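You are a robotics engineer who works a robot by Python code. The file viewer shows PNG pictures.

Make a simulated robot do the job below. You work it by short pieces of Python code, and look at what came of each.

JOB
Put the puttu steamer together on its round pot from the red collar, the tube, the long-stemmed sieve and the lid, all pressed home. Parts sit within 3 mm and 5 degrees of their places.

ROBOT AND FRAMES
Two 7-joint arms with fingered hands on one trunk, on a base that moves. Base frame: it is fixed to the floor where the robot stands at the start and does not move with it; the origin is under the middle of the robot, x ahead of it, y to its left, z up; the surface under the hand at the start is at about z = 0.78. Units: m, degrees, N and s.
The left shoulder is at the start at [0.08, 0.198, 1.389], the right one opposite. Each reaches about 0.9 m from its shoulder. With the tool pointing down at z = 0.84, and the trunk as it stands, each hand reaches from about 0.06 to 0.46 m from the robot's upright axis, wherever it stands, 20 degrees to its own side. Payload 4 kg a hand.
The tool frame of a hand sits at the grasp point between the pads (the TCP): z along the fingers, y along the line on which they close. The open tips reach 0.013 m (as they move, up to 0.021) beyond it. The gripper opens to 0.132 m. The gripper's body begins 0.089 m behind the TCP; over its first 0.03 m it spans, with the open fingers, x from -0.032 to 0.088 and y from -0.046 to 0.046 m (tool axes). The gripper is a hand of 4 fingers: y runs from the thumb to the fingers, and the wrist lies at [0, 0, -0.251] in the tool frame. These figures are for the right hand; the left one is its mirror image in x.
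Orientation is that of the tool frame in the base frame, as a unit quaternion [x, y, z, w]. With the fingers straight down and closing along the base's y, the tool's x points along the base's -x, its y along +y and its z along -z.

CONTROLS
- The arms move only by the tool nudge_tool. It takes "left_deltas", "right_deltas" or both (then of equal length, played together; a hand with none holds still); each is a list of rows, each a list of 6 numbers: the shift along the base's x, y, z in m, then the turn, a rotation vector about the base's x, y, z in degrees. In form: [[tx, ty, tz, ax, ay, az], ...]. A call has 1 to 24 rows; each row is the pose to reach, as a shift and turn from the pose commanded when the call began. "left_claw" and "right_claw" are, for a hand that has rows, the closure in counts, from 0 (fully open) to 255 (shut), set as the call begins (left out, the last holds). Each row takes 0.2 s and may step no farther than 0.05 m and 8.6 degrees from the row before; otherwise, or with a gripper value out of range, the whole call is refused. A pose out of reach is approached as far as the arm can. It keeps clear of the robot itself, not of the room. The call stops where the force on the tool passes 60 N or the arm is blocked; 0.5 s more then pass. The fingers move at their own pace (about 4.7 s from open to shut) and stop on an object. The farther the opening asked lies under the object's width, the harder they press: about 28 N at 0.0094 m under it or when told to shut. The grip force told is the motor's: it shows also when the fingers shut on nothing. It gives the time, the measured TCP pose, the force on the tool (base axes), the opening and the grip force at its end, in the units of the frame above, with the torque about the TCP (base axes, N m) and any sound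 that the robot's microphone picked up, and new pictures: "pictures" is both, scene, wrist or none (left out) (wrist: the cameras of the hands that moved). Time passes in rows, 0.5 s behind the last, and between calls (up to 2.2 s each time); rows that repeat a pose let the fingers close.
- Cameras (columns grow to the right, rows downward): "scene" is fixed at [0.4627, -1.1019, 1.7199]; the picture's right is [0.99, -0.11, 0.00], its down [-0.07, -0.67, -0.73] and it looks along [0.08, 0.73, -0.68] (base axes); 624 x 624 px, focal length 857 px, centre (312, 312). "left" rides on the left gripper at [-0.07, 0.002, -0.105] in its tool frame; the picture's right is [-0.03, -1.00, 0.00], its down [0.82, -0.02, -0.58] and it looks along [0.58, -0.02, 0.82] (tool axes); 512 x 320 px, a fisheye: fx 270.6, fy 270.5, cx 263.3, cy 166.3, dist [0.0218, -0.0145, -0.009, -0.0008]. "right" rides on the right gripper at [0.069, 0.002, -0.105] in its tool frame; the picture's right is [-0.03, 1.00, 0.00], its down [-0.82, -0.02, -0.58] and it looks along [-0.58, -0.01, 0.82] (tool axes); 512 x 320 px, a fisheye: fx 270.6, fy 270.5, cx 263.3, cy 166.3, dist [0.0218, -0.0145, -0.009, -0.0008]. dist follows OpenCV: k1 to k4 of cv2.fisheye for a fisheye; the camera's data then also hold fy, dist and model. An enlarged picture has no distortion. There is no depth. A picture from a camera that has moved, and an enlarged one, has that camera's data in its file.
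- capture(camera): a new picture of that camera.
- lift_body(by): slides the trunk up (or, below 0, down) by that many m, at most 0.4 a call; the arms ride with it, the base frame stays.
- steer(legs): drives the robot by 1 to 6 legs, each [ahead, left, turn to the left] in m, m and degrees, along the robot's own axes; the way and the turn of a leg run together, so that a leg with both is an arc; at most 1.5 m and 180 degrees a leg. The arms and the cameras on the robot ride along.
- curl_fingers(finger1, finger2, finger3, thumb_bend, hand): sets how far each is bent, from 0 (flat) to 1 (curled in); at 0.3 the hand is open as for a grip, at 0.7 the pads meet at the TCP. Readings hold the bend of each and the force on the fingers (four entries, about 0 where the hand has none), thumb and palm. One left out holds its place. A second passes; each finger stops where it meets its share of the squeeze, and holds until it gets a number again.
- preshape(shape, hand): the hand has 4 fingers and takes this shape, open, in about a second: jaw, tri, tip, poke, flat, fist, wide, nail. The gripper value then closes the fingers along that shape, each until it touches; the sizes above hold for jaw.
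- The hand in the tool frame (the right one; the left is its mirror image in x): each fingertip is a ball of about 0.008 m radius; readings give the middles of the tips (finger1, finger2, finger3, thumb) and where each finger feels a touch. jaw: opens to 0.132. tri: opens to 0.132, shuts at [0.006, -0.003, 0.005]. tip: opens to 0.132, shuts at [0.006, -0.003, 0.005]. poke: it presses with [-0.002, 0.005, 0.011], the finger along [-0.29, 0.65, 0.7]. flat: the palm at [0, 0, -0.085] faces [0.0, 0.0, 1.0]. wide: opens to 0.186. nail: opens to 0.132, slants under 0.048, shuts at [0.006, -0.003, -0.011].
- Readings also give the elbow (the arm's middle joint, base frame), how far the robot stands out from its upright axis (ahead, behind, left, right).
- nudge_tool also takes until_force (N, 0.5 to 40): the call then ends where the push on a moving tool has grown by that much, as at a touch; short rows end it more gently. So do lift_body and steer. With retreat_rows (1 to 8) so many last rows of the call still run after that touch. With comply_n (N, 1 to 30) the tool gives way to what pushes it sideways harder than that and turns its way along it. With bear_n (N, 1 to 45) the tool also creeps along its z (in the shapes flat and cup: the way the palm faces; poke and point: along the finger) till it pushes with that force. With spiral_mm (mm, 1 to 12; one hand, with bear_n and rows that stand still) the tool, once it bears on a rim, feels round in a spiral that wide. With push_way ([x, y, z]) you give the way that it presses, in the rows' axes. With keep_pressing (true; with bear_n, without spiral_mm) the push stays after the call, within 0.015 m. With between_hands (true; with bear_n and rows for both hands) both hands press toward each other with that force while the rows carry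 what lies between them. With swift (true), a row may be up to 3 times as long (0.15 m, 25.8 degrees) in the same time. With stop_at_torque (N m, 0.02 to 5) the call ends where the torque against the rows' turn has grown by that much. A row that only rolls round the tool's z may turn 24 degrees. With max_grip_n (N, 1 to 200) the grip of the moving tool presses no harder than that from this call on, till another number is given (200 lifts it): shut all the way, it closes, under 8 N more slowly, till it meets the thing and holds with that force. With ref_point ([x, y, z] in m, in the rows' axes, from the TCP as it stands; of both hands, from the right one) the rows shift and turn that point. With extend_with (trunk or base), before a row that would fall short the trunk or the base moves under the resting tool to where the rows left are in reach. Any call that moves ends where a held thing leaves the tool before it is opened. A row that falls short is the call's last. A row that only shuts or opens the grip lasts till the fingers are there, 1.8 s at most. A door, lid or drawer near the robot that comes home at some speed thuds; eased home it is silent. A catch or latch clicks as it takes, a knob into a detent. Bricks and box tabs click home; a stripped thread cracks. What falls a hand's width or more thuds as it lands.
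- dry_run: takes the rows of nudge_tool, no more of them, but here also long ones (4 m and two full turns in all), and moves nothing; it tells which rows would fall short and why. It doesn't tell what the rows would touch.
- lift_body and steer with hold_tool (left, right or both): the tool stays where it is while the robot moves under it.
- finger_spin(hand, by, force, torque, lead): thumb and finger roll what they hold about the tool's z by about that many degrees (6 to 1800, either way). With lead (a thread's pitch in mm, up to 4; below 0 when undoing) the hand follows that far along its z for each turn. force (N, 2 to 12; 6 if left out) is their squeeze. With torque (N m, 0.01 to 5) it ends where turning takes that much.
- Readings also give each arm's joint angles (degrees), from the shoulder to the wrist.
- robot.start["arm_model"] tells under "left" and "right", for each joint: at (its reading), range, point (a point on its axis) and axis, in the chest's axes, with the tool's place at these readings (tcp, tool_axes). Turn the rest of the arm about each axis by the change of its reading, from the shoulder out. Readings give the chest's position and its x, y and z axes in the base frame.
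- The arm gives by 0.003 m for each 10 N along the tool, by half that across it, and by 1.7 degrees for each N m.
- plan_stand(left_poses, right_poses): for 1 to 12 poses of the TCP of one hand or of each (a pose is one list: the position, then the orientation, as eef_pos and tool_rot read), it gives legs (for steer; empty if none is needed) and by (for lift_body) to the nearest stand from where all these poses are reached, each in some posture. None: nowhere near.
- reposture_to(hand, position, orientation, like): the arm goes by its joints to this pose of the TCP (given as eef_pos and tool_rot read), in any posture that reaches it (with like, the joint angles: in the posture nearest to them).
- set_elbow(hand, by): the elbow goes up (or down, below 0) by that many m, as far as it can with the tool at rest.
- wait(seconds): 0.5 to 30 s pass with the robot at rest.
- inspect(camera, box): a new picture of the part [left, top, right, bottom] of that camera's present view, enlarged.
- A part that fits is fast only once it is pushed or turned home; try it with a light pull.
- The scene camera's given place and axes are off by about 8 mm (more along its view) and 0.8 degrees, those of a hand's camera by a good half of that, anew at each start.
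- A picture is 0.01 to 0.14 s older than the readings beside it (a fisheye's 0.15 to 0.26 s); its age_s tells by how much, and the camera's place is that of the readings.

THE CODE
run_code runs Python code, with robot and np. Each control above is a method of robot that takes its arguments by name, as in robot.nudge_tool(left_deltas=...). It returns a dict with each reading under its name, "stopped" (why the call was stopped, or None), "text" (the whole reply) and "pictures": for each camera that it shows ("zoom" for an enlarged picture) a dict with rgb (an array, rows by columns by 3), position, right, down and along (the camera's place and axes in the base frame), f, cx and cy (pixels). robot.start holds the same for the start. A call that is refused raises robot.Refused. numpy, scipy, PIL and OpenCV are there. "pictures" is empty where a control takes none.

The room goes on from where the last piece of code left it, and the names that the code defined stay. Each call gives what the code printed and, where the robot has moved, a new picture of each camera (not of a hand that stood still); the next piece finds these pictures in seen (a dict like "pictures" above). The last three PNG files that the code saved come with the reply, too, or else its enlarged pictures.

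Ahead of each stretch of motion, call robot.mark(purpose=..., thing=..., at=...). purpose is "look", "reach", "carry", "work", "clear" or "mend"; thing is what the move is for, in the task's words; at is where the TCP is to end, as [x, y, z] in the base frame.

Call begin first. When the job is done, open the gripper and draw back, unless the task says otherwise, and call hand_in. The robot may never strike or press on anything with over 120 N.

Request:
begin()

```text
The code runs in /workdir/runs/start0.
clock: 0.0
left_eef_pos: [0.5202, -0.0982, 1.0761]
left_tool_rot: [0.0, 1.0, 0.001, 0.0]
left_wrist_force: [-0.3, 0.4, 0.5]
left_wrist_torque: [0.0, 0.0, 0.0]
left_finger_gap: 0.132
left_finger_force: 0.0
left_shape: jaw
left_bend: [0.3, 0.3, 0.3, 0.3]
left_finger forces: [0.1, 0.0, 0.0, 0.0, 0.0, 0.0]
left_fingertips: [[-0.0181, 0.0738, 0.0052], [0.0181, 0.0743, 0.0054], [0.0176, -0.0737, 0.0052], [-0.0183, -0.0742, 0.005]]
left_joint angles: [-33.7, 24.9, 46.4, 46.6, 106.3, 163.4, -130.0]
left_elbow: [0.2785, 0.0624, 1.2181]
right_eef_pos: [0.3117, -0.4275, 1.0258]
right_tool_rot: [0.0, 1.0, -0.001, 0.0]
right_wrist_force: [-0.2, -0.8, -1.0]
right_wrist_torque: [0.0, 0.02, -0.01]
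right_finger_gap: 0.1316
right_finger_force: 0.0
right_shape: jaw
right_bend: [0.3, 0.3, 0.3, 0.3]
right_finger forces: [0.1, 0.1, 0.0, 0.0, 0.0, 0.0]
right_fingertips: [[0.018, 0.0735, 0.0057], [-0.0179, 0.0734, 0.0053], [-0.0178, -0.0735, 0.0058], [0.0174, -0.0731, 0.005]]
right_joint angles: [44.8, -38.9, 83.9, 73.0, 105.8, 163.9, -29.0]
right_elbow: [0.1059, -0.2243, 1.1685]
trunk travel left (down, up): [-0.799, 0.041]
robot x, y, heading: [-0.0019, -0.0024, -0.0]
stands out: [0.616, 0.275, 0.29, 0.511]
chest position: [0.0021, -0.002, 1.3887]
chest axes: [[1.0, 0.0, -0.0019], [0.0, 1.0, 0.0013], [0.0019, -0.0013, 1.0]]
at 0 s; pictures: scene, right, left
```

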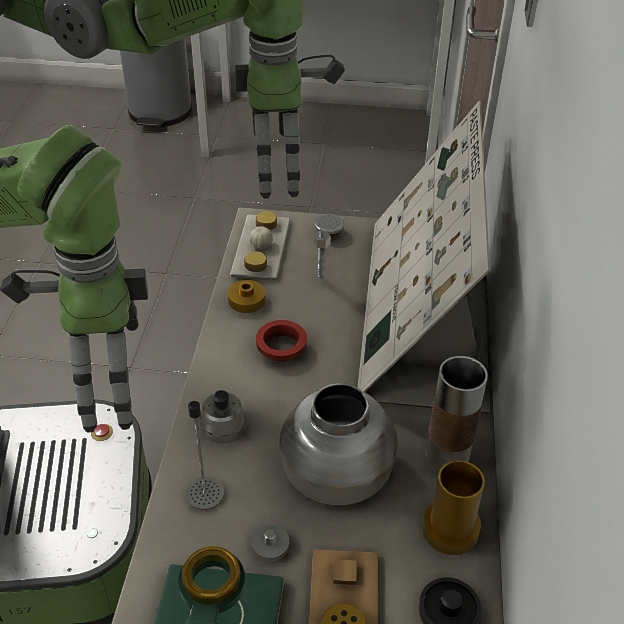

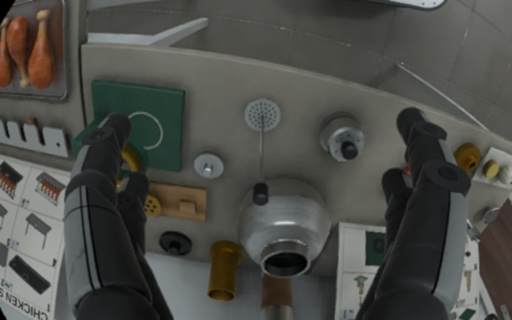

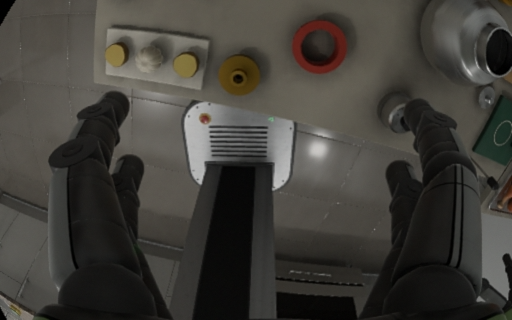

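```python
import os, json
print(robot.start.keys())
for k,v in robot.start['pictures'].items():
    print(k, {a:b for a,b in v.items() if a!='rgb'})
print(robot.start['arm_model'])
r=robot.inspect(camera='scene', box=[170,370,330,530])
r=robot.inspect(camera='scene', box=[240,300,420,480])
r=robot.inspect(camera='scene', box=[370,330,540,500])
```

```text
dict_keys(['stopped', 'text', 'clock', 'left_eef_pos', 'left_tool_rot', 'left_wrist_force', 'left_wrist_torque', 'left_finger_gap', 'left_finger_force', 'left_shape', 'left_bend', 'left_finger forces', 'left_fingertips', 'left_joint angles', 'left_elbow', 'right_eef_pos', 'right_tool_rot', 'right_wrist_force', 'right_wrist_torque', 'right_finger_gap', 'right_finger_force', 'right_shape', 'right_bend', 'right_finger forces', 'right_fingertips', 'right_joint angles', 'right_elbow', 'trunk travel left (down, up)', 'robot x, y, heading', 'stands out', 'chest position', 'chest axes', 'pictures', 'arm_model'])
scene {'position': array([ 0.4627, -1.1019,  1.7199]), 'right': array([ 0.9944, -0.106 ,  0.    ]), 'down': array([-0.0719, -0.6743, -0.735 ]), 'along': array([ 0.0779,  0.7309, -0.6781]), 'f': 857.2, 'cx': 312.0, 'cy': 312.0, 'age_s': 0.037}
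right {'position': array([ 0.2435, -0.4258,  1.1293]), 'right': array([2.500e-02, 9.997e-01, 9.000e-04]), 'down': array([ 0.8174, -0.0209,  0.5757]), 'along': array([ 0.5755, -0.0136, -0.8176]), 'f': 270.6, 'cx': 263.3, 'cy': 166.3, 'fy': 270.5, 'dist': array([ 0.0218, -0.0145, -0.009 , -0.0008]), 'model': 'fisheye', 'age_s': 0.203}
left {'position': array([ 0.5918, -0.0948,  1.1813]), 'right': array([ 0.025 , -0.9997, -0.0023]), 'down': array([-0.8159, -0.0217,  0.5778]), 'along': array([-0.5777, -0.0126, -0.8161]), 'f': 270.6, 'cx': 263.3, 'cy': 166.3, 'fy': 270.5, 'dist': array([ 0.0218, -0.0145, -0.009 , -0.0008]), 'model': 'fisheye', 'age_s': 0.206}
{'left': {'at': [-33.75, 24.92, 46.44, 46.62, 106.29, 163.35, -129.96], 'range': [[-107.0, 107.0], [-66.0, 124.0], [-26.0, 95.0], [2.0, 147.0], [-164.0, 164.0], [-164.0, 164.0], [-172.0, 172.0]], 'point': [[0.0772, 0.1995, 0.1001], [0.0774, 0.1994, 0.0], [0.1365, 0.1599, -0.1521], [0.2785, 0.065, -0.1713], [0.3642, 0.0078, -0.1571], [0.5164, -0.0939, -0.0593], [0.5166, -0.094, -0.1293]], 'axis': [[-0.0019, 0.0013, 1.0], [-0.5555, -0.8315, 0.0001], [-0.5555, -0.8315, 0.0001], [-0.5555, -0.8315, 0.0001], [-0.7334, 0.4899, -0.4712], [-0.5576, 0.6646, 0.4974], [-0.0029, 0.0017, 1.0]], 'slides': [False, False, False, False, False, False, False], 'tcp': [0.5171, -0.0943, -0.3106], 'tool_axes': [[-1.0, 0.0, -0.0029], [0.0, 1.0, -0.0017], [0.0029, -0.0017, -1.0]]}, 'right': {'at': [44.78, -38.88, 83.94, 73.05, 105.84, 163.88, -28.95], 'range': [[-107.0, 107.0], [-66.0, 124.0], [-26.0, 95.0], [2.0, 147.0], [-164.0, 164.0], [-164.0, 164.0], [-172.0, 172.0]], 'point': [[0.0772, -0.1956, 0.1006], [0.0774, -0.1957, 0.0005], [0.0028, -0.1216, -0.1304], [0.1054, -0.2234, -0.2232], [0.1786, -0.296, -0.2088], [0.3083, -0.4248, -0.1106],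 [0.3085, -0.4249, -0.1806]], 'axis': [[0.0019, -0.0013, -1.0], [-0.7044, -0.7098, -0.0004], [-0.7044, -0.7098, -0.0004], [-0.7044, -0.7098, -0.0004], [0.6252, -0.6207, 0.4732], [0.7592, -0.4201, -0.4971], [0.003, -0.0018, -1.0]], 'slides': [False, False, False, False, False, False, False], 'tcp': [0.3091, -0.4252, -0.3619], 'tool_axes': [[-1.0, 0.0001, -0.003], [0.0001, 1.0, -0.0018], [0.003, -0.0018, -1.0]]}}
at 0 s; pictures: 002_zoom.png, 003_zoom.png, 004_zoom.png
```

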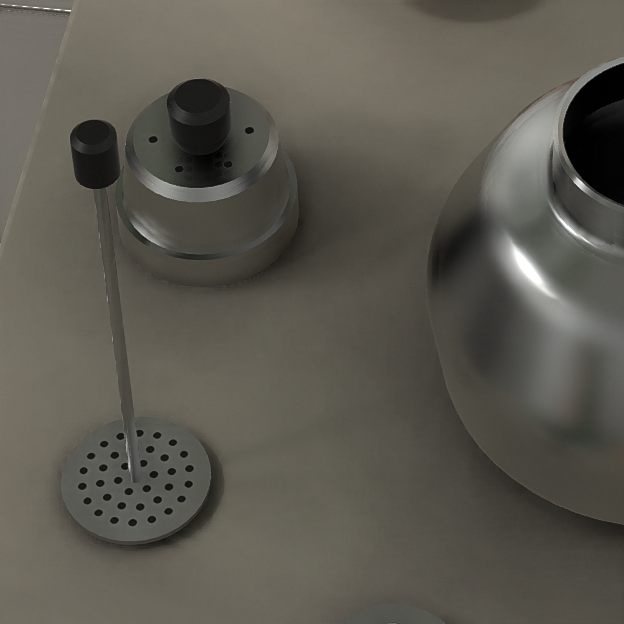

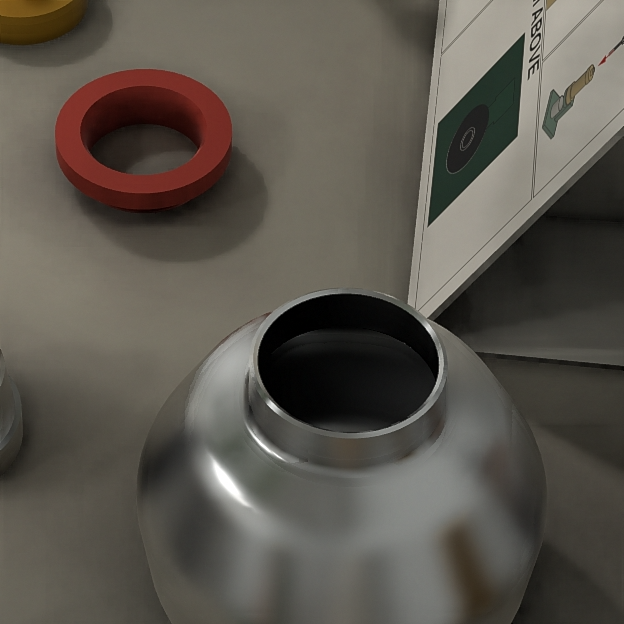

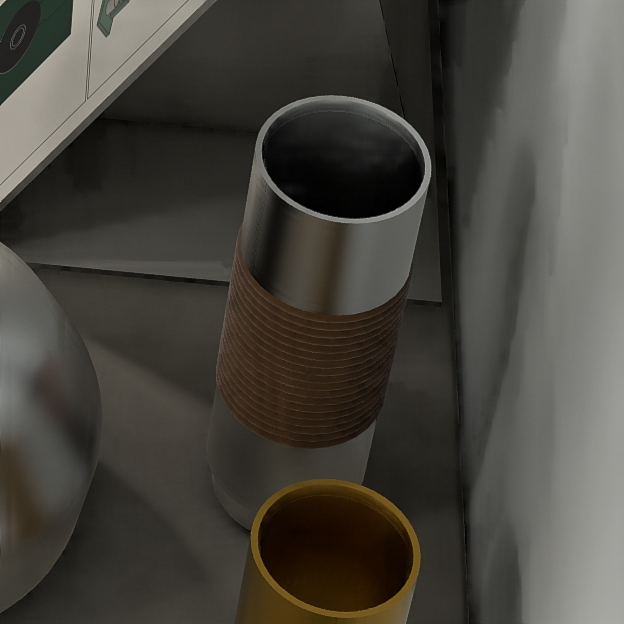

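```python
import cv2
from PIL import Image
from scipy.spatial.transform import Rotation as Rot
from scipy.optimize import least_squares
Z={}
def zoom(name,cam,box):
    r=robot.inspect(camera=cam, box=box)
    p=r['pictures']['zoom']; Z[name]=p
    print(name,{a:(np.round(b,4).tolist() if isinstance(b,np.ndarray) else b) for a,b in p.items() if a!='rgb'}, p['rgb'].shape)
    return p
zoom('r_pot','right',[205,160,365,320])
zoom('r_sieve','right',[225,80,385,240])
zoom('l_collar','left',[275,5,365,95])
```

```text
r_pot {'position': [0.2435, -0.4258, 1.1293], 'right': [0.025, 0.9997, 0.0009], 'down': [0.8174, -0.0209, 0.5757], 'along': [0.5755, -0.0136, -0.8176], 'f': 736.6, 'cx': 182.4, 'cy': 17.8, 'age_s': 0.203} (512, 512, 3)
r_sieve {'position': [0.2435, -0.4258, 1.1293], 'right': [0.025, 0.9997, 0.0009], 'down': [0.8174, -0.0209, 0.5757], 'along': [0.5755, -0.0136, -0.8176], 'f': 784.2, 'cx': 117.8, 'cy': 277.2, 'age_s': 0.203} (512, 512, 3)
l_collar {'position': [0.5918, -0.0948, 1.1813], 'right': [0.025, -0.9997, -0.0023], 'down': [-0.8159, -0.0217, 0.5778], 'along': [-0.5777, -0.0126, -0.8161], 'f': 1153.8, 'cx': -29.0, 'cy': 822.8, 'age_s': 0.206} (512, 512, 3)
at 0 s; pictures: 005_zoom.png, 006_zoom.png, 007_zoom.png
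```

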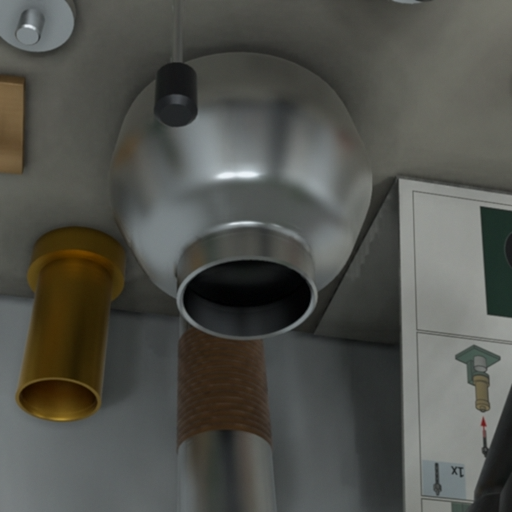

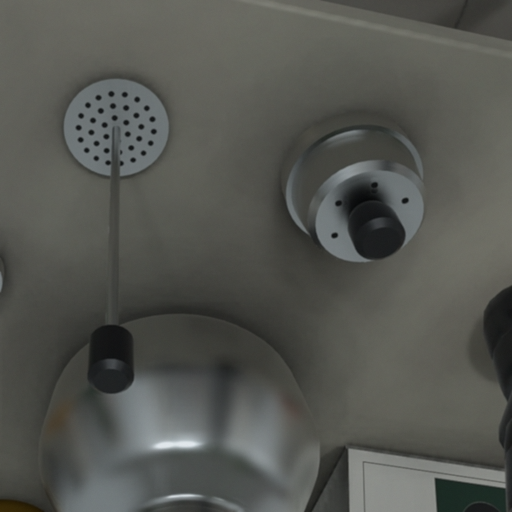

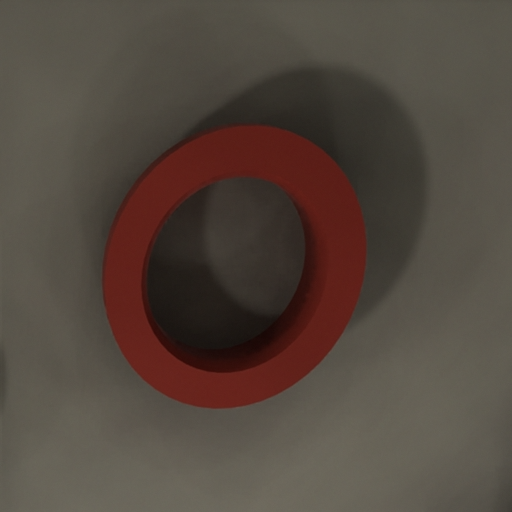

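```python
zoom('s_collar','scene',[242,302,322,382])
zoom('s_pot','scene',[290,360,394,464])
zoom('l_pot','left',[400,0,512,112])
```

```text
s_collar {'position': [0.4627, -1.1019, 1.7199], 'right': [0.9944, -0.106, 0.0], 'down': [-0.0719, -0.6743, -0.735], 'along': [0.0779, 0.7309, -0.6781], 'f': 6686.3, 'cx': 546.0, 'cy': 78.0, 'age_s': 0.037} (624, 624, 3)
s_pot {'position': [0.4627, -1.1019, 1.7199], 'right': [0.9944, -0.106, 0.0], 'down': [-0.0719, -0.6743, -0.735], 'along': [0.0779, 0.7309, -0.6781], 'f': 5143.3, 'cx': 132.0, 'cy': -288.0, 'age_s': 0.037} (624, 624, 3)
l_pot {'position': [0.5918, -0.0948, 1.1813], 'right': [0.025, -0.9997, -0.0023], 'down': [-0.8159, -0.0217, 0.5778], 'along': [-0.5777, -0.0126, -0.8161], 'f': 266.3, 'cx': -59.2, 'cy': 570.8, 'age_s': 0.206} (512, 512, 3)
at 0 s; pictures: 008_zoom.png, 009_zoom.png, 010_zoom.png
```

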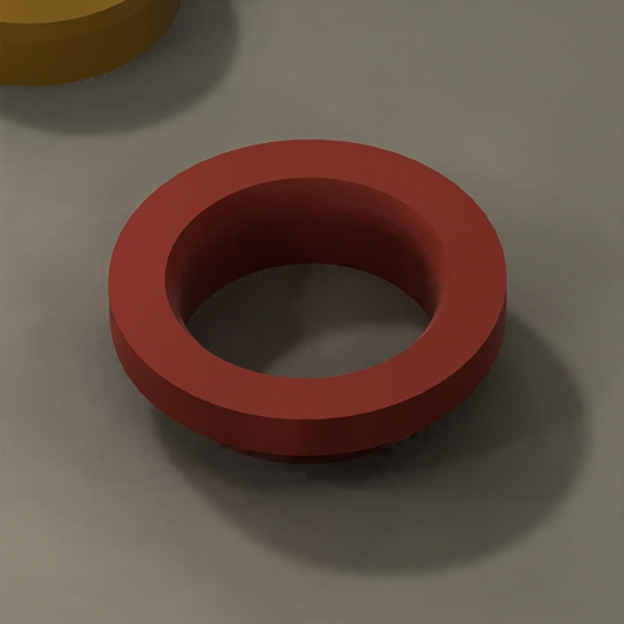

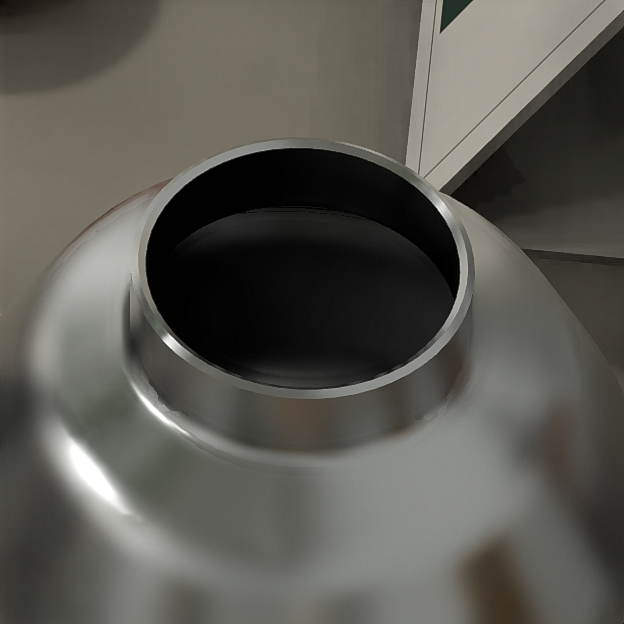

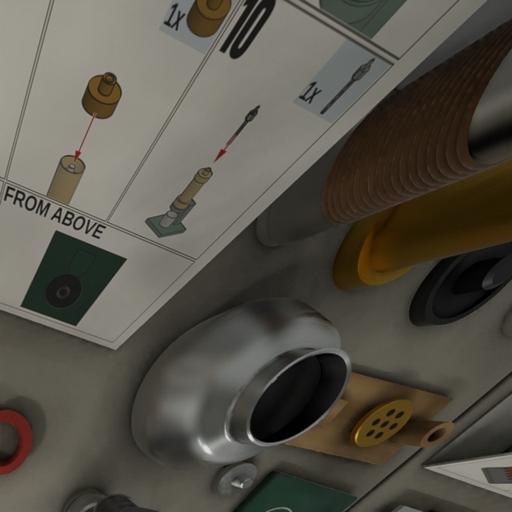

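```python
zoom('s_tube','scene',[390,345,530,485])
zoom('s_sieve','scene',[155,385,285,515])
zoom('l_lid','left',[360,75,512,227])
```

```text
s_tube {'position': [0.4627, -1.1019, 1.7199], 'right': [0.9944, -0.106, 0.0], 'down': [-0.0719, -0.6743, -0.735], 'along': [0.0779, 0.7309, -0.6781], 'f': 3820.7, 'cx': -347.7, 'cy': -147.1, 'age_s': 0.037} (624, 624, 3)
s_sieve {'position': [0.4627, -1.1019, 1.7199], 'right': [0.9944, -0.106, 0.0], 'down': [-0.0719, -0.6743, -0.735], 'along': [0.0779, 0.7309, -0.6781], 'f': 4114.6, 'cx': 753.6, 'cy': -350.4, 'age_s': 0.037} (624, 624, 3)
l_lid {'position': [0.5918, -0.0948, 1.1813], 'right': [0.025, -0.9997, -0.0023], 'down': [-0.8159, -0.0217, 0.5778], 'along': [-0.5777, -0.0126, -0.8161], 'f': 498.4, 'cx': -186.0, 'cy': 302.1, 'age_s': 0.206} (512, 512, 3)
at 0 s; pictures: 011_zoom.png, 012_zoom.png, 013_zoom.png
```

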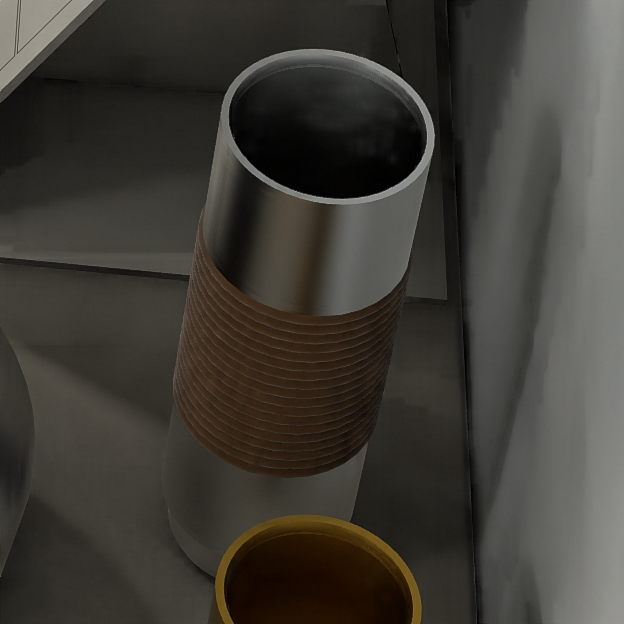

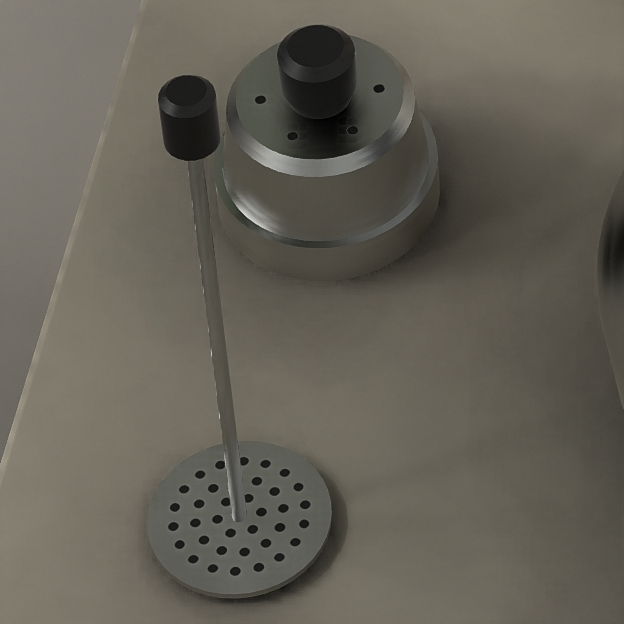

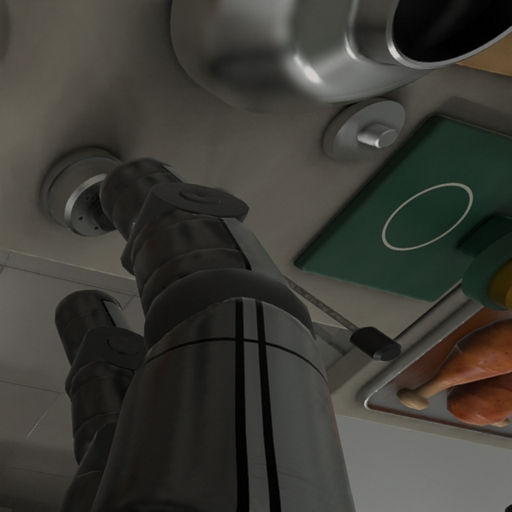

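```python
def ray(p,u,v):
    if p.get('model')=='fisheye':
        K=np.array([[p['f'],0,p['cx']],[0,p['fy'],p['cy']],[0,0,1]])
        xy=cv2.fisheye.undistortPoints(np.array([[[u,v]]],float),K,np.array(p['dist']))[0,0]
    else:
        xy=((u-p['cx'])/p['f'],(v-p['cy'])/p['f'])
    d=np.array(p['right'])*xy[0]+np.array(p['down'])*xy[1]+np.array(p['along'])
    return np.array(p['position']),d/np.linalg.norm(d)
def proj(p,P):
    P=np.atleast_2d(P)-np.array(p['position'])
    c=np.stack([P@p['right'],P@p['down'],P@p['along']],1)
    if p.get('model')=='fisheye':
        r=np.hypot(c[:,0],c[:,1]); th=np.arctan2(r,c[:,2]); k=p['dist']
        td=th*(1+k[0]*th**2+k[1]*th**4+k[2]*th**6+k[3]*th**8)
        return np.stack([p['cx']+p['f']*td*c[:,0]/r,p['cy']+p['fy']*td*c[:,1]/r],1)
    return np.stack([p['cx']+p['f']*c[:,0]/c[:,2],p['cy']+p['f']*c[:,1]/c[:,2]],1)
def atz(p,u,v,z):
    o,d=ray(p,u,v); return o+d*(z-o[2])/d[2]
def tri(*obs):
    A=np.zeros((3,3));b=np.zeros(3);R=[]
    for p,u,v in obs:
        o,d=ray(p,u,v);M=np.eye(3)-np.outer(d,d);A+=M;b+=M@o;R.append((o,M))
    X=np.linalg.solve(A,b)
    return X,[round(float(np.linalg.norm(M@(X-o))),4) for o,M in R]
np.set_printoptions(precision=4,suppress=True)
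print('collar top',tri((Z['s_collar'],307,278),(Z['l_collar'],235,268)))
print('pot top',tri((Z['s_pot'],305,268),(Z['r_pot'],247,297)))
print('pot top',tri((Z['s_pot'],305,268),(Z['r_pot'],247,297),(Z['l_pot'],297,399)))
print('sieve base',tri((Z['s_sieve'],238,518),(Z['r_sieve'],116,128)))
print('sieve top',tri((Z['s_sieve'],186,90),(Z['r_sieve'],111,380)))
print('sieve top',tri((Z['s_sieve'],186,90),(Z['r_sieve'],111,380),(Z['l_lid'],389,352)))
print('lid top',tri((Z['s_sieve'],316,47),(Z['r_sieve'],380,242)))
print('lid plate',tri((Z['s_sieve'],319,95),(Z['r_sieve'],370,217)))
for z in (0.92,0.94,0.96,0.98):
    print('tube',z,atz(Z['s_tube'],327,126,z),np.linalg.norm(atz(Z['s_tube'],221,115,z)-atz(Z['s_tube'],435,135,z)), proj(Z['r_pot'],atz(Z['s_tube'],327,126,z)))
```

```text
collar top (array([ 0.5226, -0.1726,  0.8071]), [0.0078, 0.0078])
pot top (array([ 0.5735, -0.4007,  0.9072]), [0.0008, 0.0008])
pot top (array([ 0.5801, -0.4006,  0.9054]), [0.0064, 0.0028, 0.008])
sieve base (array([ 0.3948, -0.4309,  0.7924]), [0.0014, 0.0014])
sieve top (array([ 0.3955, -0.4309,  0.9649]), [0.0007, 0.0007])
sieve top (array([ 0.4012, -0.4319,  0.9611]), [0.0066, 0.0023, 0.0078])
lid top (array([ 0.4222, -0.3205,  0.8547]), [0.0006, 0.0006])
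lid plate (array([ 0.4219, -0.3198,  0.8342]), [0.0, 0.0])
tube 0.92 [ 0.7346 -0.375   0.92  ] 0.06082729485308561 [[284.6661 472.8246]]
tube 0.94 [ 0.7278 -0.3931  0.94  ] 0.05930642237269835 [[258.2282 504.6365]]
tube 0.96 [ 0.721  -0.4113  0.96  ] 0.057785549892311196 [[229.2277 539.5319]]
tube 0.98 [ 0.7142 -0.4295  0.98  ] 0.05626467741192398 [[197.273 577.982]]
at 0 s; pictures: none, as the robot has not moved
```

```python
S0=robot.start
def tipsW(r,h):
    R=Rot.from_quat(r[h+'_tool_rot']); return np.array(r[h+'_eef_pos'])+R.apply(np.array(r[h+'_fingertips']))
def draw(p,name,pts=(),circ=(),balls=(),scale=1,gain=1.0):
    im=np.clip(p['rgb'].astype(float)*gain,0,255).astype(np.uint8)
    if scale!=1: im=cv2.resize(im,None,fx=scale,fy=scale,interpolation=cv2.INTER_CUBIC)
    im=np.ascontiguousarray(im)
    for P in pts:
        u,v=proj(p,P)[0]*scale
        if abs(u)<5000 and abs(v)<5000: cv2.drawMarker(im,(int(round(u-.5)),int(round(v-.5))),(0,255,0),cv2.MARKER_CROSS,9,1)
    for C,rad in circ:
        a=np.linspace(0,2*np.pi,73)
        q=proj(p,np.array(C)+rad*np.stack([np.cos(a),np.sin(a),0*a],1))*scale
        for u,v in q:
            if abs(u)<5000 and abs(v)<5000: cv2.circle(im,(int(round(u-.5)),int(round(v-.5))),1,(0,255,255),-1)
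    for C,rad in balls:
        d=np.array(C)-p['position'];d/=np.linalg.norm(d);e1=np.cross(d,[0.3,0.2,1]);e1/=np.linalg.norm(e1);e2=np.cross(d,e1)
        a=np.linspace(0,2*np.pi,37)
        q=proj(p,np.array(C)+rad*(np.outer(np.cos(a),e1)+np.outer(np.sin(a),e2)))*scale
        for u,v in q:
            if abs(u)<5000 and abs(v)<5000: cv2.circle(im,(int(round(u-.5)),int(round(v-.5))),1,(255,0,255),-1)
    Image.fromarray(im).save(name)
zoom('s_rt','scene',[55,350,155,450]); zoom('s_lt','scene',[230,115,330,215])
draw(Z['s_rt'],'a.png',balls=[(t,0.008) for t in tipsW(S0,'right')],gain=1.5)
draw(Z['s_lt'],'b.png',balls=[(t,0.008) for t in tipsW(S0,'left')],gain=1.5)
draw(S0['pictures']['right'],'c.png',balls=[(t,0.008) for t in tipsW(S0,'right')],scale=2,gain=1.6)
sc=S0['pictures']['scene']
for uv in [(238,208),(113,624),(500,620),(490,400)]: print(uv,atz(sc,*uv,0.785))
```

```text
s_rt {'position': [0.4627, -1.1019, 1.7199], 'right': [0.9944, -0.106, 0.0], 'down': [-0.0719, -0.6743, -0.735], 'along': [0.0779, 0.7309, -0.6781], 'f': 5349.0, 'cx': 1603.7, 'cy': -237.1, 'age_s': 0.037} (624, 624, 3)
s_lt {'position': [0.4627, -1.1019, 1.7199], 'right': [0.9944, -0.106, 0.0], 'down': [-0.0719, -0.6743, -0.735], 'along': [0.0779, 0.7309, -0.6781], 'f': 5349.0, 'cx': 511.7, 'cy': 1229.3, 'age_s': 0.037} (624, 624, 3)
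(238, 208) [0.4639 0.2028 0.785 ]
(113, 624) [ 0.2856 -0.5976  0.785 ]
(500, 620) [ 0.7308 -0.6401  0.785 ]
(490, 400) [ 0.8064 -0.3083  0.785 ]
at 0 s; pictures: a.png, b.png, c.png
```

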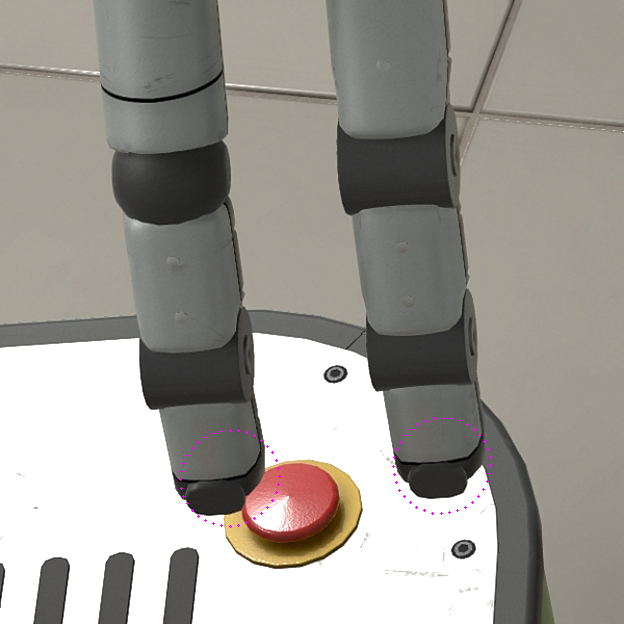

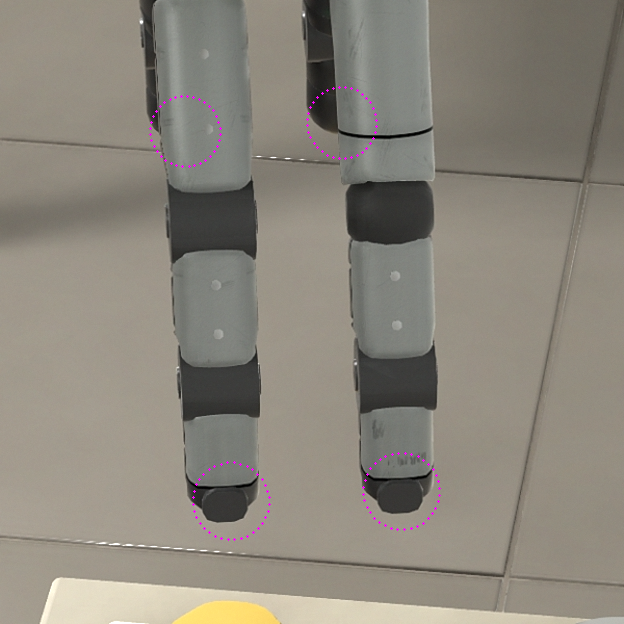

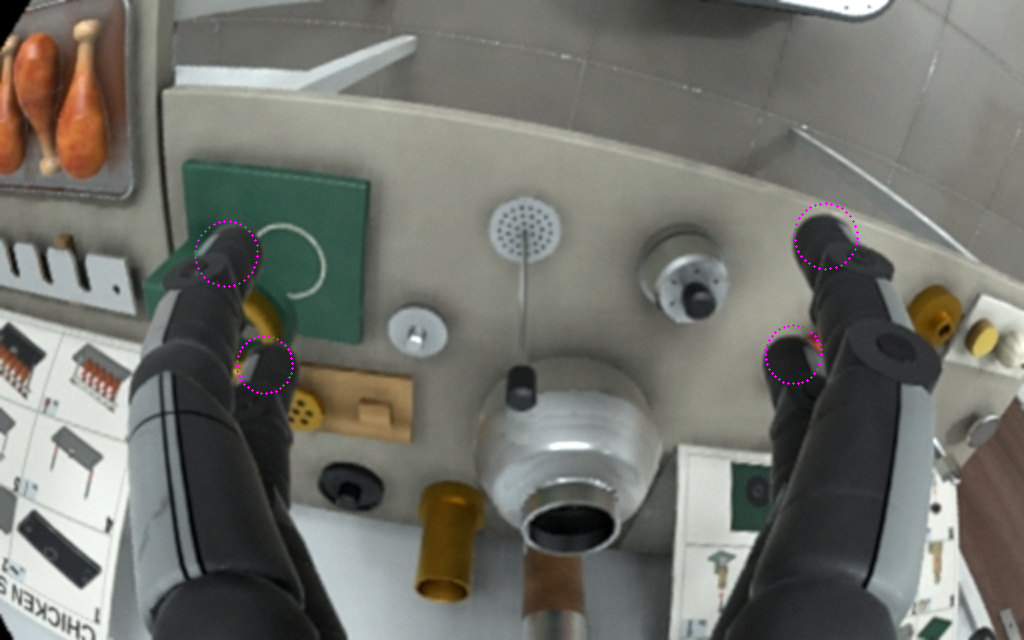

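```python
rp=S0['pictures']['right']; lp=S0['pictures']['left']
e1=atz(sc,238,208,0.785); e2=atz(sc,113,624,0.785)
t=(e1-e2)/np.linalg.norm(e1-e2); n=np.array([t[1],-t[0],0]); print(t,n,np.degrees(np.arctan2(n[1],n[0])),e1@n)
for uv in [(478,620),(463,300),(447,0)]:
    P=atz(Z['s_tube'],*uv,0.785); print('wall s',P,P@n)
for uv in [(0,297),(170,315),(400,343)]:
    P=atz(Z['r_pot'],*uv,0.785); print('wall r',P,P@n)
for uv in [(85,44),(250,57),(400,100)]:
    P=atz(rp,*uv,0.785); print('edge r',P,P@n,P@t)
print('tube',np.array([0.720,-0.413,0])@n,np.array([0.720,-0.413,0])@t)
Pb=atz(sc,360,390,0.785); print('sign bottom',Pb,Pb@n,Pb@t)
for z in (0.95,1.0,1.05,1.1): 
    P=atz(sc,489,270,z); print('sign top',P,P@n,P@t)
print('brass top',tri((sc,461,478),(Z['r_pot'],59,399)))
print('base estop',tri((sc,101,431),(lp,205,119)))
for uv in [(152,480),(140,420),(120,570)]: print(atz(sc,*uv,0.27))
for uv in [(205,20),(398,65)]: 
    P=atz(rp,*uv,0); print('leg foot',P,P@n,P@t)
def qdown(yaw,tilt=0):
    return (Rot.from_euler('z',yaw,degrees=True)*Rot.from_euler('y',-tilt,degrees=True)*Rot.from_quat([0,1,0,0])).as_quat()
q=list(qdown(-12.5))
R_all=[[0.72,-0.413,0.93]+q,[0.72,-0.413,1.08]+q,[0.574,-0.40,0.91]+q,[0.574,-0.40,1.28]+q,[0.395,-0.431,0.955]+q,[0.422,-0.32,0.82]+q,[0.515,-0.172,0.80]+q]
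print(robot.plan_stand(right_poses=R_all)['text'])
print(robot.plan_stand(right_poses=[R_all[i] for i in (0,1,3,4)],left_poses=[R_all[i] for i in (2,5,6)])['text'])
zoom('s_rh','scene',[0,120,230,350]); zoom('s_lh','scene',[200,0,380,180]); zoom('r_floor','right',[60,0,512,140]);
```

```text
[0.2175 0.9761 0.    ] [ 0.9761 -0.2175  0.    ] -12.560500579995798 0.4087357612314449
wall s [ 0.7779 -0.4535  0.785 ] 0.8579060026853281
wall s [ 0.8059 -0.3317  0.785 ] 0.8587235225338762
wall s [ 0.8359 -0.1981  0.785 ] 0.8589524717806463
wall r [ 0.7483 -0.5803  0.785 ] 0.8565947543639797
wall r [ 0.7758 -0.4487  0.785 ] 0.8547638791262602
wall r [ 0.8205 -0.2592  0.785 ] 0.8572099738386273
edge r [ 0.2685 -0.6776  0.785 ] 0.40939766921921344 -0.6030345251251903
edge r [ 0.3166 -0.4441  0.785 ] 0.4055688586643295 -0.3646397548790597
edge r [ 0.373  -0.2299  0.785 ] 0.41411102604804895 -0.1432689225828089
tube 0.7925834543257546 -0.24653695043350896
sign bottom [ 0.6221 -0.2691  0.785 ] 0.6657626483948099 -0.12738303693976197
sign top [ 0.8065 -0.2121  0.95  ] 0.8333640835124431 -0.031663695469680356
sign top [ 0.7842 -0.2699  1.    ] 0.8241351388424643 -0.09292105923626136
sign top [ 0.7619 -0.3277  1.05  ] 0.8149061941724854 -0.1541784230028426
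sign top [ 0.7395 -0.3855  1.1   ] 0.8056772495025065 -0.21543578676942374
brass top (array([ 0.7019, -0.5139,  0.8901]), [0.0005, 0.0005])
base estop (array([0.1461, 0.1206, 0.2715]), [0.0126, 0.0126])
[ 0.2479 -0.0111  0.27  ]
[0.2168 0.1533 0.27  ]
[ 0.1943 -0.2125  0.27  ]
leg foot [ 0.314  -0.6607  0.    ] 0.45018789632700584 -0.5765561833489704
leg foot [0.4976 0.1739 0.    ] 0.44787497786209873 0.2779480236516348
legs: None
by: None
legs: None
by: None
s_rh {'position': [0.4627, -1.1019, 1.7199], 'right': [0.9944, -0.106, 0.0], 'down': [-0.0719, -0.6743, -0.735], 'along': [0.0779, 0.7309, -0.6781], 'f': 2325.7, 'cx': 846.5, 'cy': 520.9, 'age_s': 0.037} (624, 624, 3)
s_lh {'position': [0.4627, -1.1019, 1.7199], 'right': [0.9944, -0.106, 0.0], 'down': [-0.0719, -0.6743, -0.735], 'along': [0.0779, 0.7309, -0.6781], 'f': 2971.7, 'cx': 388.3, 'cy': 1081.6, 'age_s': 0.037} (624, 624, 3)
r_floor {'position': [0.2435, -0.4258, 1.1293], 'right': [0.025, 0.9997, 0.0009], 'down': [0.8174, -0.0209, 0.5757], 'along': [0.5755, -0.0136, -0.8176], 'f': 156.2, 'cx': 176.8, 'cy': 334.8, 'age_s': 0.203} (512, 512, 3)
at 0 s; pictures: scene, 018_zoom.png, 019_zoom.png, 020_zoom.png
```

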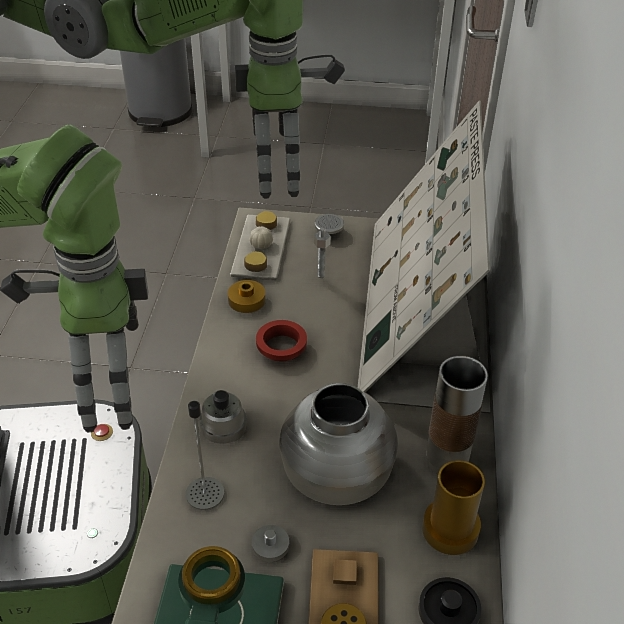

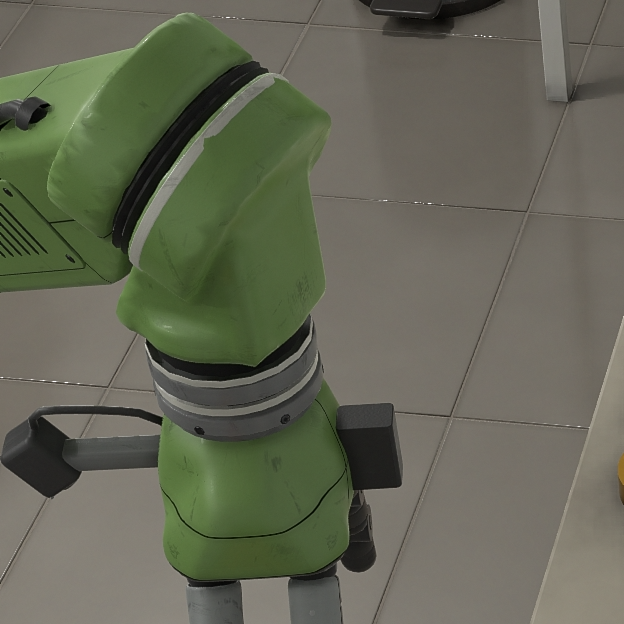

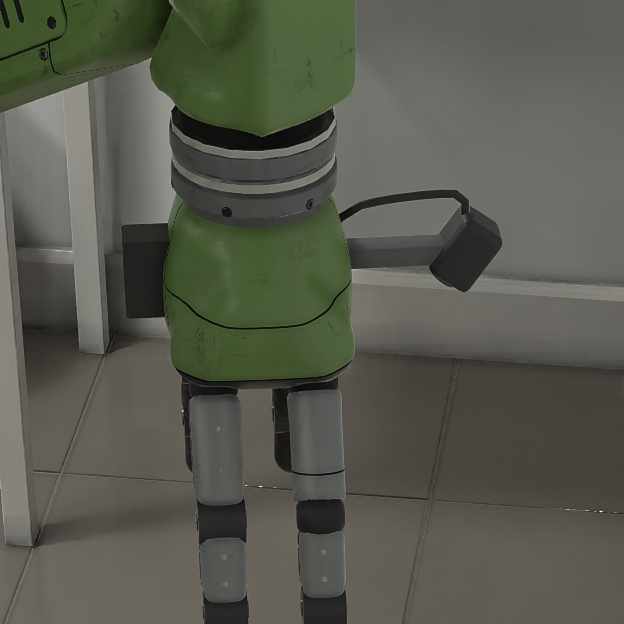

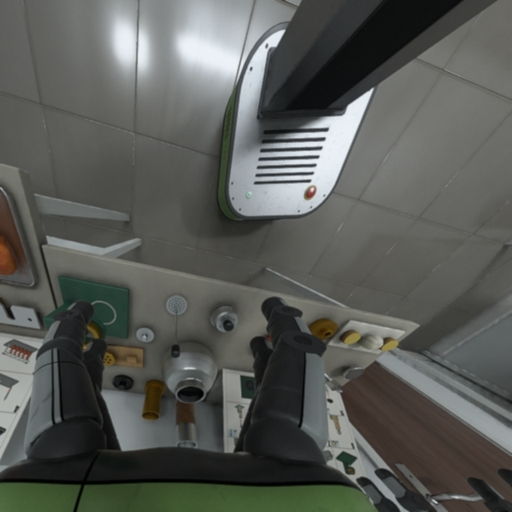

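```python
AM=S0['arm_model']
def fk(h,q,full=False):
    m=AM[h]; R=np.eye(3); T=np.zeros(3); pts=[]
    for i in range(7):
        a=np.array(m['axis'][i]);a=a/np.linalg.norm(a);p=np.array(m['point'][i])
        pts.append(R@p+T)
        Ri=Rot.from_rotvec(a*np.radians(q[i]-m['at'][i])).as_matrix()
        T=T+R@(p-Ri@p); R=R@Ri
    P=R@np.array(m['tcp'])+T; Rt=R@np.array(m['tool_axes']).T
    return (P,Rt,np.array(pts)) if full else (P,Rt)
def ik(h,P,Rm,q0,margin=2,w=1e-5):
    rg=np.array(AM[h]['range']); lo=rg[:,0]+margin; hi=rg[:,1]-margin
    q0=np.clip(q0,lo+.01,hi-.01)
    def f(q):
        p,R=fk(h,q); return np.r_[p-P,0.2*Rot.from_matrix(R@Rm.T).as_rotvec(),w*(q-q0)]
    s=least_squares(f,q0,bounds=(lo,hi),x_scale=50,max_nfev=60)
    return s.x,np.linalg.norm(s.fun[:6])
Rd=Rot.from_quat([0,1,0,0]).as_matrix()
q0=np.array(S0['right_joint angles'])
import time;t0=time.time()
print('rows: tcp z rel chest; cols: dist from shoulder'); ds=[0.2,0.25,0.3,0.35,0.4,0.45,0.5,0.55,0.6]
print(ds)
for z in [-0.1,-0.14,-0.18,-0.22,-0.26,-0.3,-0.35,-0.4,-0.45,-0.5,-0.55]:
    row=[]
    for d in ds:
        P=np.array([0.0774+d,-0.1957,z]); qq=q0.copy();qq[0]=0;qq[6]=15
        q,e=ik('right',P,Rd,qq,margin=0.05); row.append(round(e*1000))
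    print(z,row)
print(time.time()-t0)
for i,p in enumerate(R_all): print(i,robot.plan_stand(right_poses=[p])['text'].replace('\n',' '))
```

```text
rows: tcp z rel chest; cols: dist from shoulder
[0.2, 0.25, 0.3, 0.35, 0.4, 0.45, 0.5, 0.55, 0.6]
-0.1 [147, 131, 130, 129, 116, 64, 34, 16, 0]
-0.14 [127, 111, 109, 108, 96, 48, 18, 0, 0]
-0.18 [106, 90, 88, 86, 75, 33, 1, 0, 0]
-0.22 [85, 69, 66, 65, 52, 19, 0, 0, 0]
-0.26 [63, 46, 45, 42, 29, 0, 0, 0, 0]
-0.3 [40, 22, 23, 19, 4, 0, 0, 0, 0]
-0.35 [10, 0, 0, 0, 0, 0, 0, 0, 0]
-0.4 [0, 0, 0, 0, 0, 0, 0, 0, 0]
-0.45 [0, 0, 0, 0, 0, 0, 0, 0, 0]
-0.5 [0, 0, 0, 0, 0, 0, 0, 0, 2]
-0.55 [0, 0, 0, 0, 0, 0, 0, 0, 16]
2.5050907135009766
0 legs: [[0.225, 0.0, 0.0]] by: 0.0
1 legs: [[0.15, -0.075, 0.0]] by: 0.0
2 legs: [[0.075, 0.0, 0.0]] by: 0.0
3 legs: None by: None
4 legs: [] by: 0.0
5 legs: [] by: 0.0
6 legs: [[0.075, 0.0, 0.0]] by: 0.0
at 0 s; pictures: scene
```

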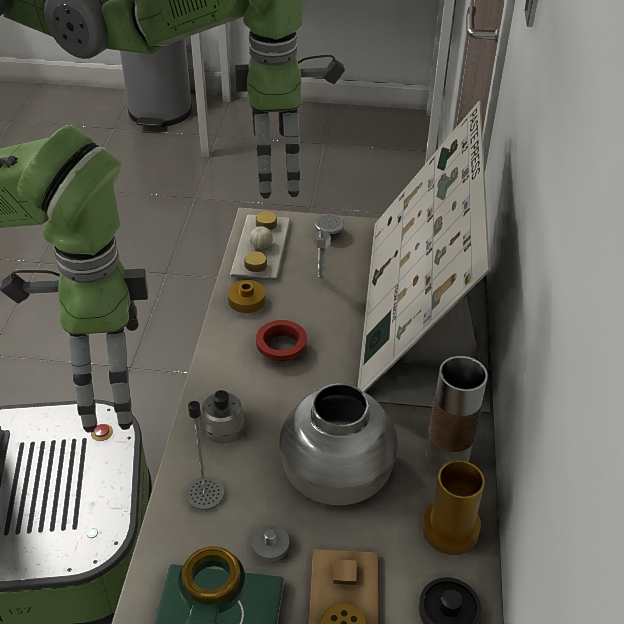

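```python
p0=np.array(S0['right_eef_pos']); sh=np.array([0.08,-0.198,0]); u=np.array([0.707,-0.707,0])
for z in (0.85,0.90,0.95,1.05,1.10):
    rows=[list(sh+u*d+[0,0,z]-p0)+[0,0,0] for d in (0.36,0.40,0.44,0.48,0.52,0.55,0.58,0.61)]
    r=robot.dry_run(right_deltas=rows); print(z,r['text'],'\n')
```

```text
0.85 right hand would fall short: row 8 (row 8: the arm is stretched; short by 0.031 m and 0.0 degrees; the last pose is in reach with the trunk moved by -0.1 m; with extend_with the robot looks for a place from which the rows are in reach)
right fingertips at the last pose, as now bent (base frame): [[0.493, -0.555, 0.845], [0.529, -0.555, 0.845], [0.529, -0.703, 0.845], [0.493, -0.703, 0.845]] 

0.9 right hand would fall short: row 8 (row 8: the arm is stretched; short by 0.008 m and 0.0 degrees; the last pose is in reach with the trunk moved by -0.05 m; with extend_with the robot looks for a place from which the rows are in reach)
right fingertips at the last pose, as now bent (base frame): [[0.493, -0.555, 0.895], [0.529, -0.555, 0.895], [0.529, -0.703, 0.895], [0.493, -0.703, 0.895]] 

0.95 every row is in reach
right fingertips at the last pose, as now bent (base frame): [[0.493, -0.555, 0.945], [0.529, -0.555, 0.945], [0.529, -0.703, 0.945], [0.493, -0.703, 0.945]] 

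1.05 every row is in reach
right fingertips at the last pose, as now bent (base frame): [[0.493, -0.555, 1.045], [0.529, -0.555, 1.045], [0.529, -0.703, 1.045], [0.493, -0.703, 1.045]] 

1.1 right hand would fall short: row 1, 2 (row 1: the arm would meet the robot's body; short by 0.078 m and 0.0 degrees; another posture of the arm reaches the last pose; with extend_with the robot looks for a place from which the rows are in reach)
right fingertips at the last pose, as now bent (base frame): [[0.493, -0.555, 1.095], [0.529, -0.555, 1.095], [0.529, -0.703, 1.095], [0.493, -0.703, 1.095]]
at 0 s; pictures: scene
```

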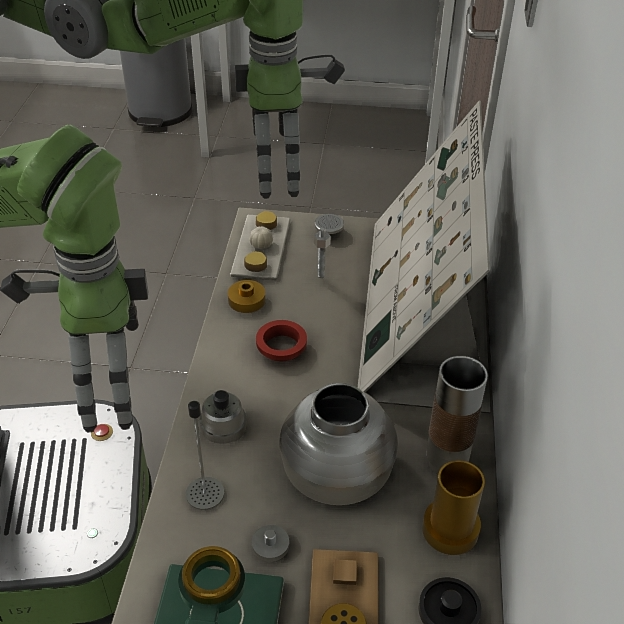

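```python
def dry(h,poses,off=np.zeros(3),cur=None):
    cur=cur or S0
    p0=np.array(cur[h+'_eef_pos']);R0=Rot.from_quat(cur[h+'_tool_rot'])
    rows=[list(np.array(p)-off-p0)+list(np.degrees((Rot.from_quat(q)*R0.inv()).as_rotvec())) for p,q in poses]
    return rows
q=qdown(-12.5)
off=np.array([0.09,-0.02,0])
Lp=[([0.60,0.16,1.076],qdown(20))]
rr=dry('right',[([0.41,-0.44,1.026],q),([0.515,-0.172,0.95],q),([0.515,-0.172,0.80],q),([0.515,-0.172,0.95],q),([0.574,-0.40,0.95],q),([0.574,-0.40,0.91],q),([0.574,-0.40,1.0],q),([0.72,-0.413,1.0],q),([0.72,-0.413,0.93],q),([0.72,-0.413,1.09],q),([0.574,-0.40,1.10],q),([0.574,-0.40,1.04],q),([0.574,-0.40,1.11],q)],off)
print(robot.dry_run(right_deltas=rr,left_deltas=dry('left',Lp*len(rr),off))['text'])
for off in (np.array([0.0,-0.0,0.04]),np.array([-0.03,-0.0,0.04]),np.array([-0.05,-0.0,0.0])):
    rr=dry('right',[([0.41,-0.431,1.0],q),([0.41,-0.431,0.955],q),([0.41,-0.431,1.03],q),([0.47,-0.42,1.08],q),([0.50,-0.42,1.14],q),([0.52,-0.42,1.2],q),([0.53,-0.42,1.26],q),([0.59,-0.404,1.26],q),([0.59,-0.404,1.28],q),([0.59,-0.404,1.08],q)],off)
    print(robot.dry_run(right_deltas=rr)['text'])
```

```text
right hand would fall short: row 1 (row 1: the arm would meet the robot's body; short by 0.009 m and 10.0 degrees; another posture of the arm reaches the last pose; with extend_with the robot looks for a place from which the rows are in reach)
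left fingertips at the last pose, as now bent (base frame): [[0.501, 0.258, 1.072], [0.467, 0.246, 1.072], [0.518, 0.107, 1.072], [0.552, 0.119, 1.072]]
right fingertips at the last pose, as now bent (base frame): [[0.483, -0.303, 1.105], [0.518, -0.311, 1.105], [0.486, -0.456, 1.105], [0.451, -0.448, 1.105]]
right hand would fall short: row 7 (row 7: joint 4, 6 at its end (1 is at the shoulder); short by 0.011 m and 0.0 degrees; another posture of the arm reaches the last pose; with extend_with the robot looks for a place from which the rows are in reach)
right fingertips at the last pose, as now bent (base frame): [[0.589, -0.327, 1.035], [0.624, -0.335, 1.035], [0.592, -0.48, 1.035], [0.557, -0.472, 1.035]]
every row is in reach
right fingertips at the last pose, as now bent (base frame): [[0.619, -0.327, 1.035], [0.654, -0.335, 1.035], [0.622, -0.48, 1.035], [0.587, -0.472, 1.035]]
right hand would fall short: row 7 (row 7: joint 4, 6 at its end (1 is at the shoulder); short by 0.017 m and 0.0 degrees; another posture of the arm reaches the last pose; with extend_with the robot looks for a place from which the rows are in reach)
right fingertips at the last pose, as now bent (base frame): [[0.639, -0.327, 1.075], [0.674, -0.335, 1.075], [0.642, -0.48, 1.075], [0.607, -0.472, 1.075]]
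at 0 s; pictures: scene
```

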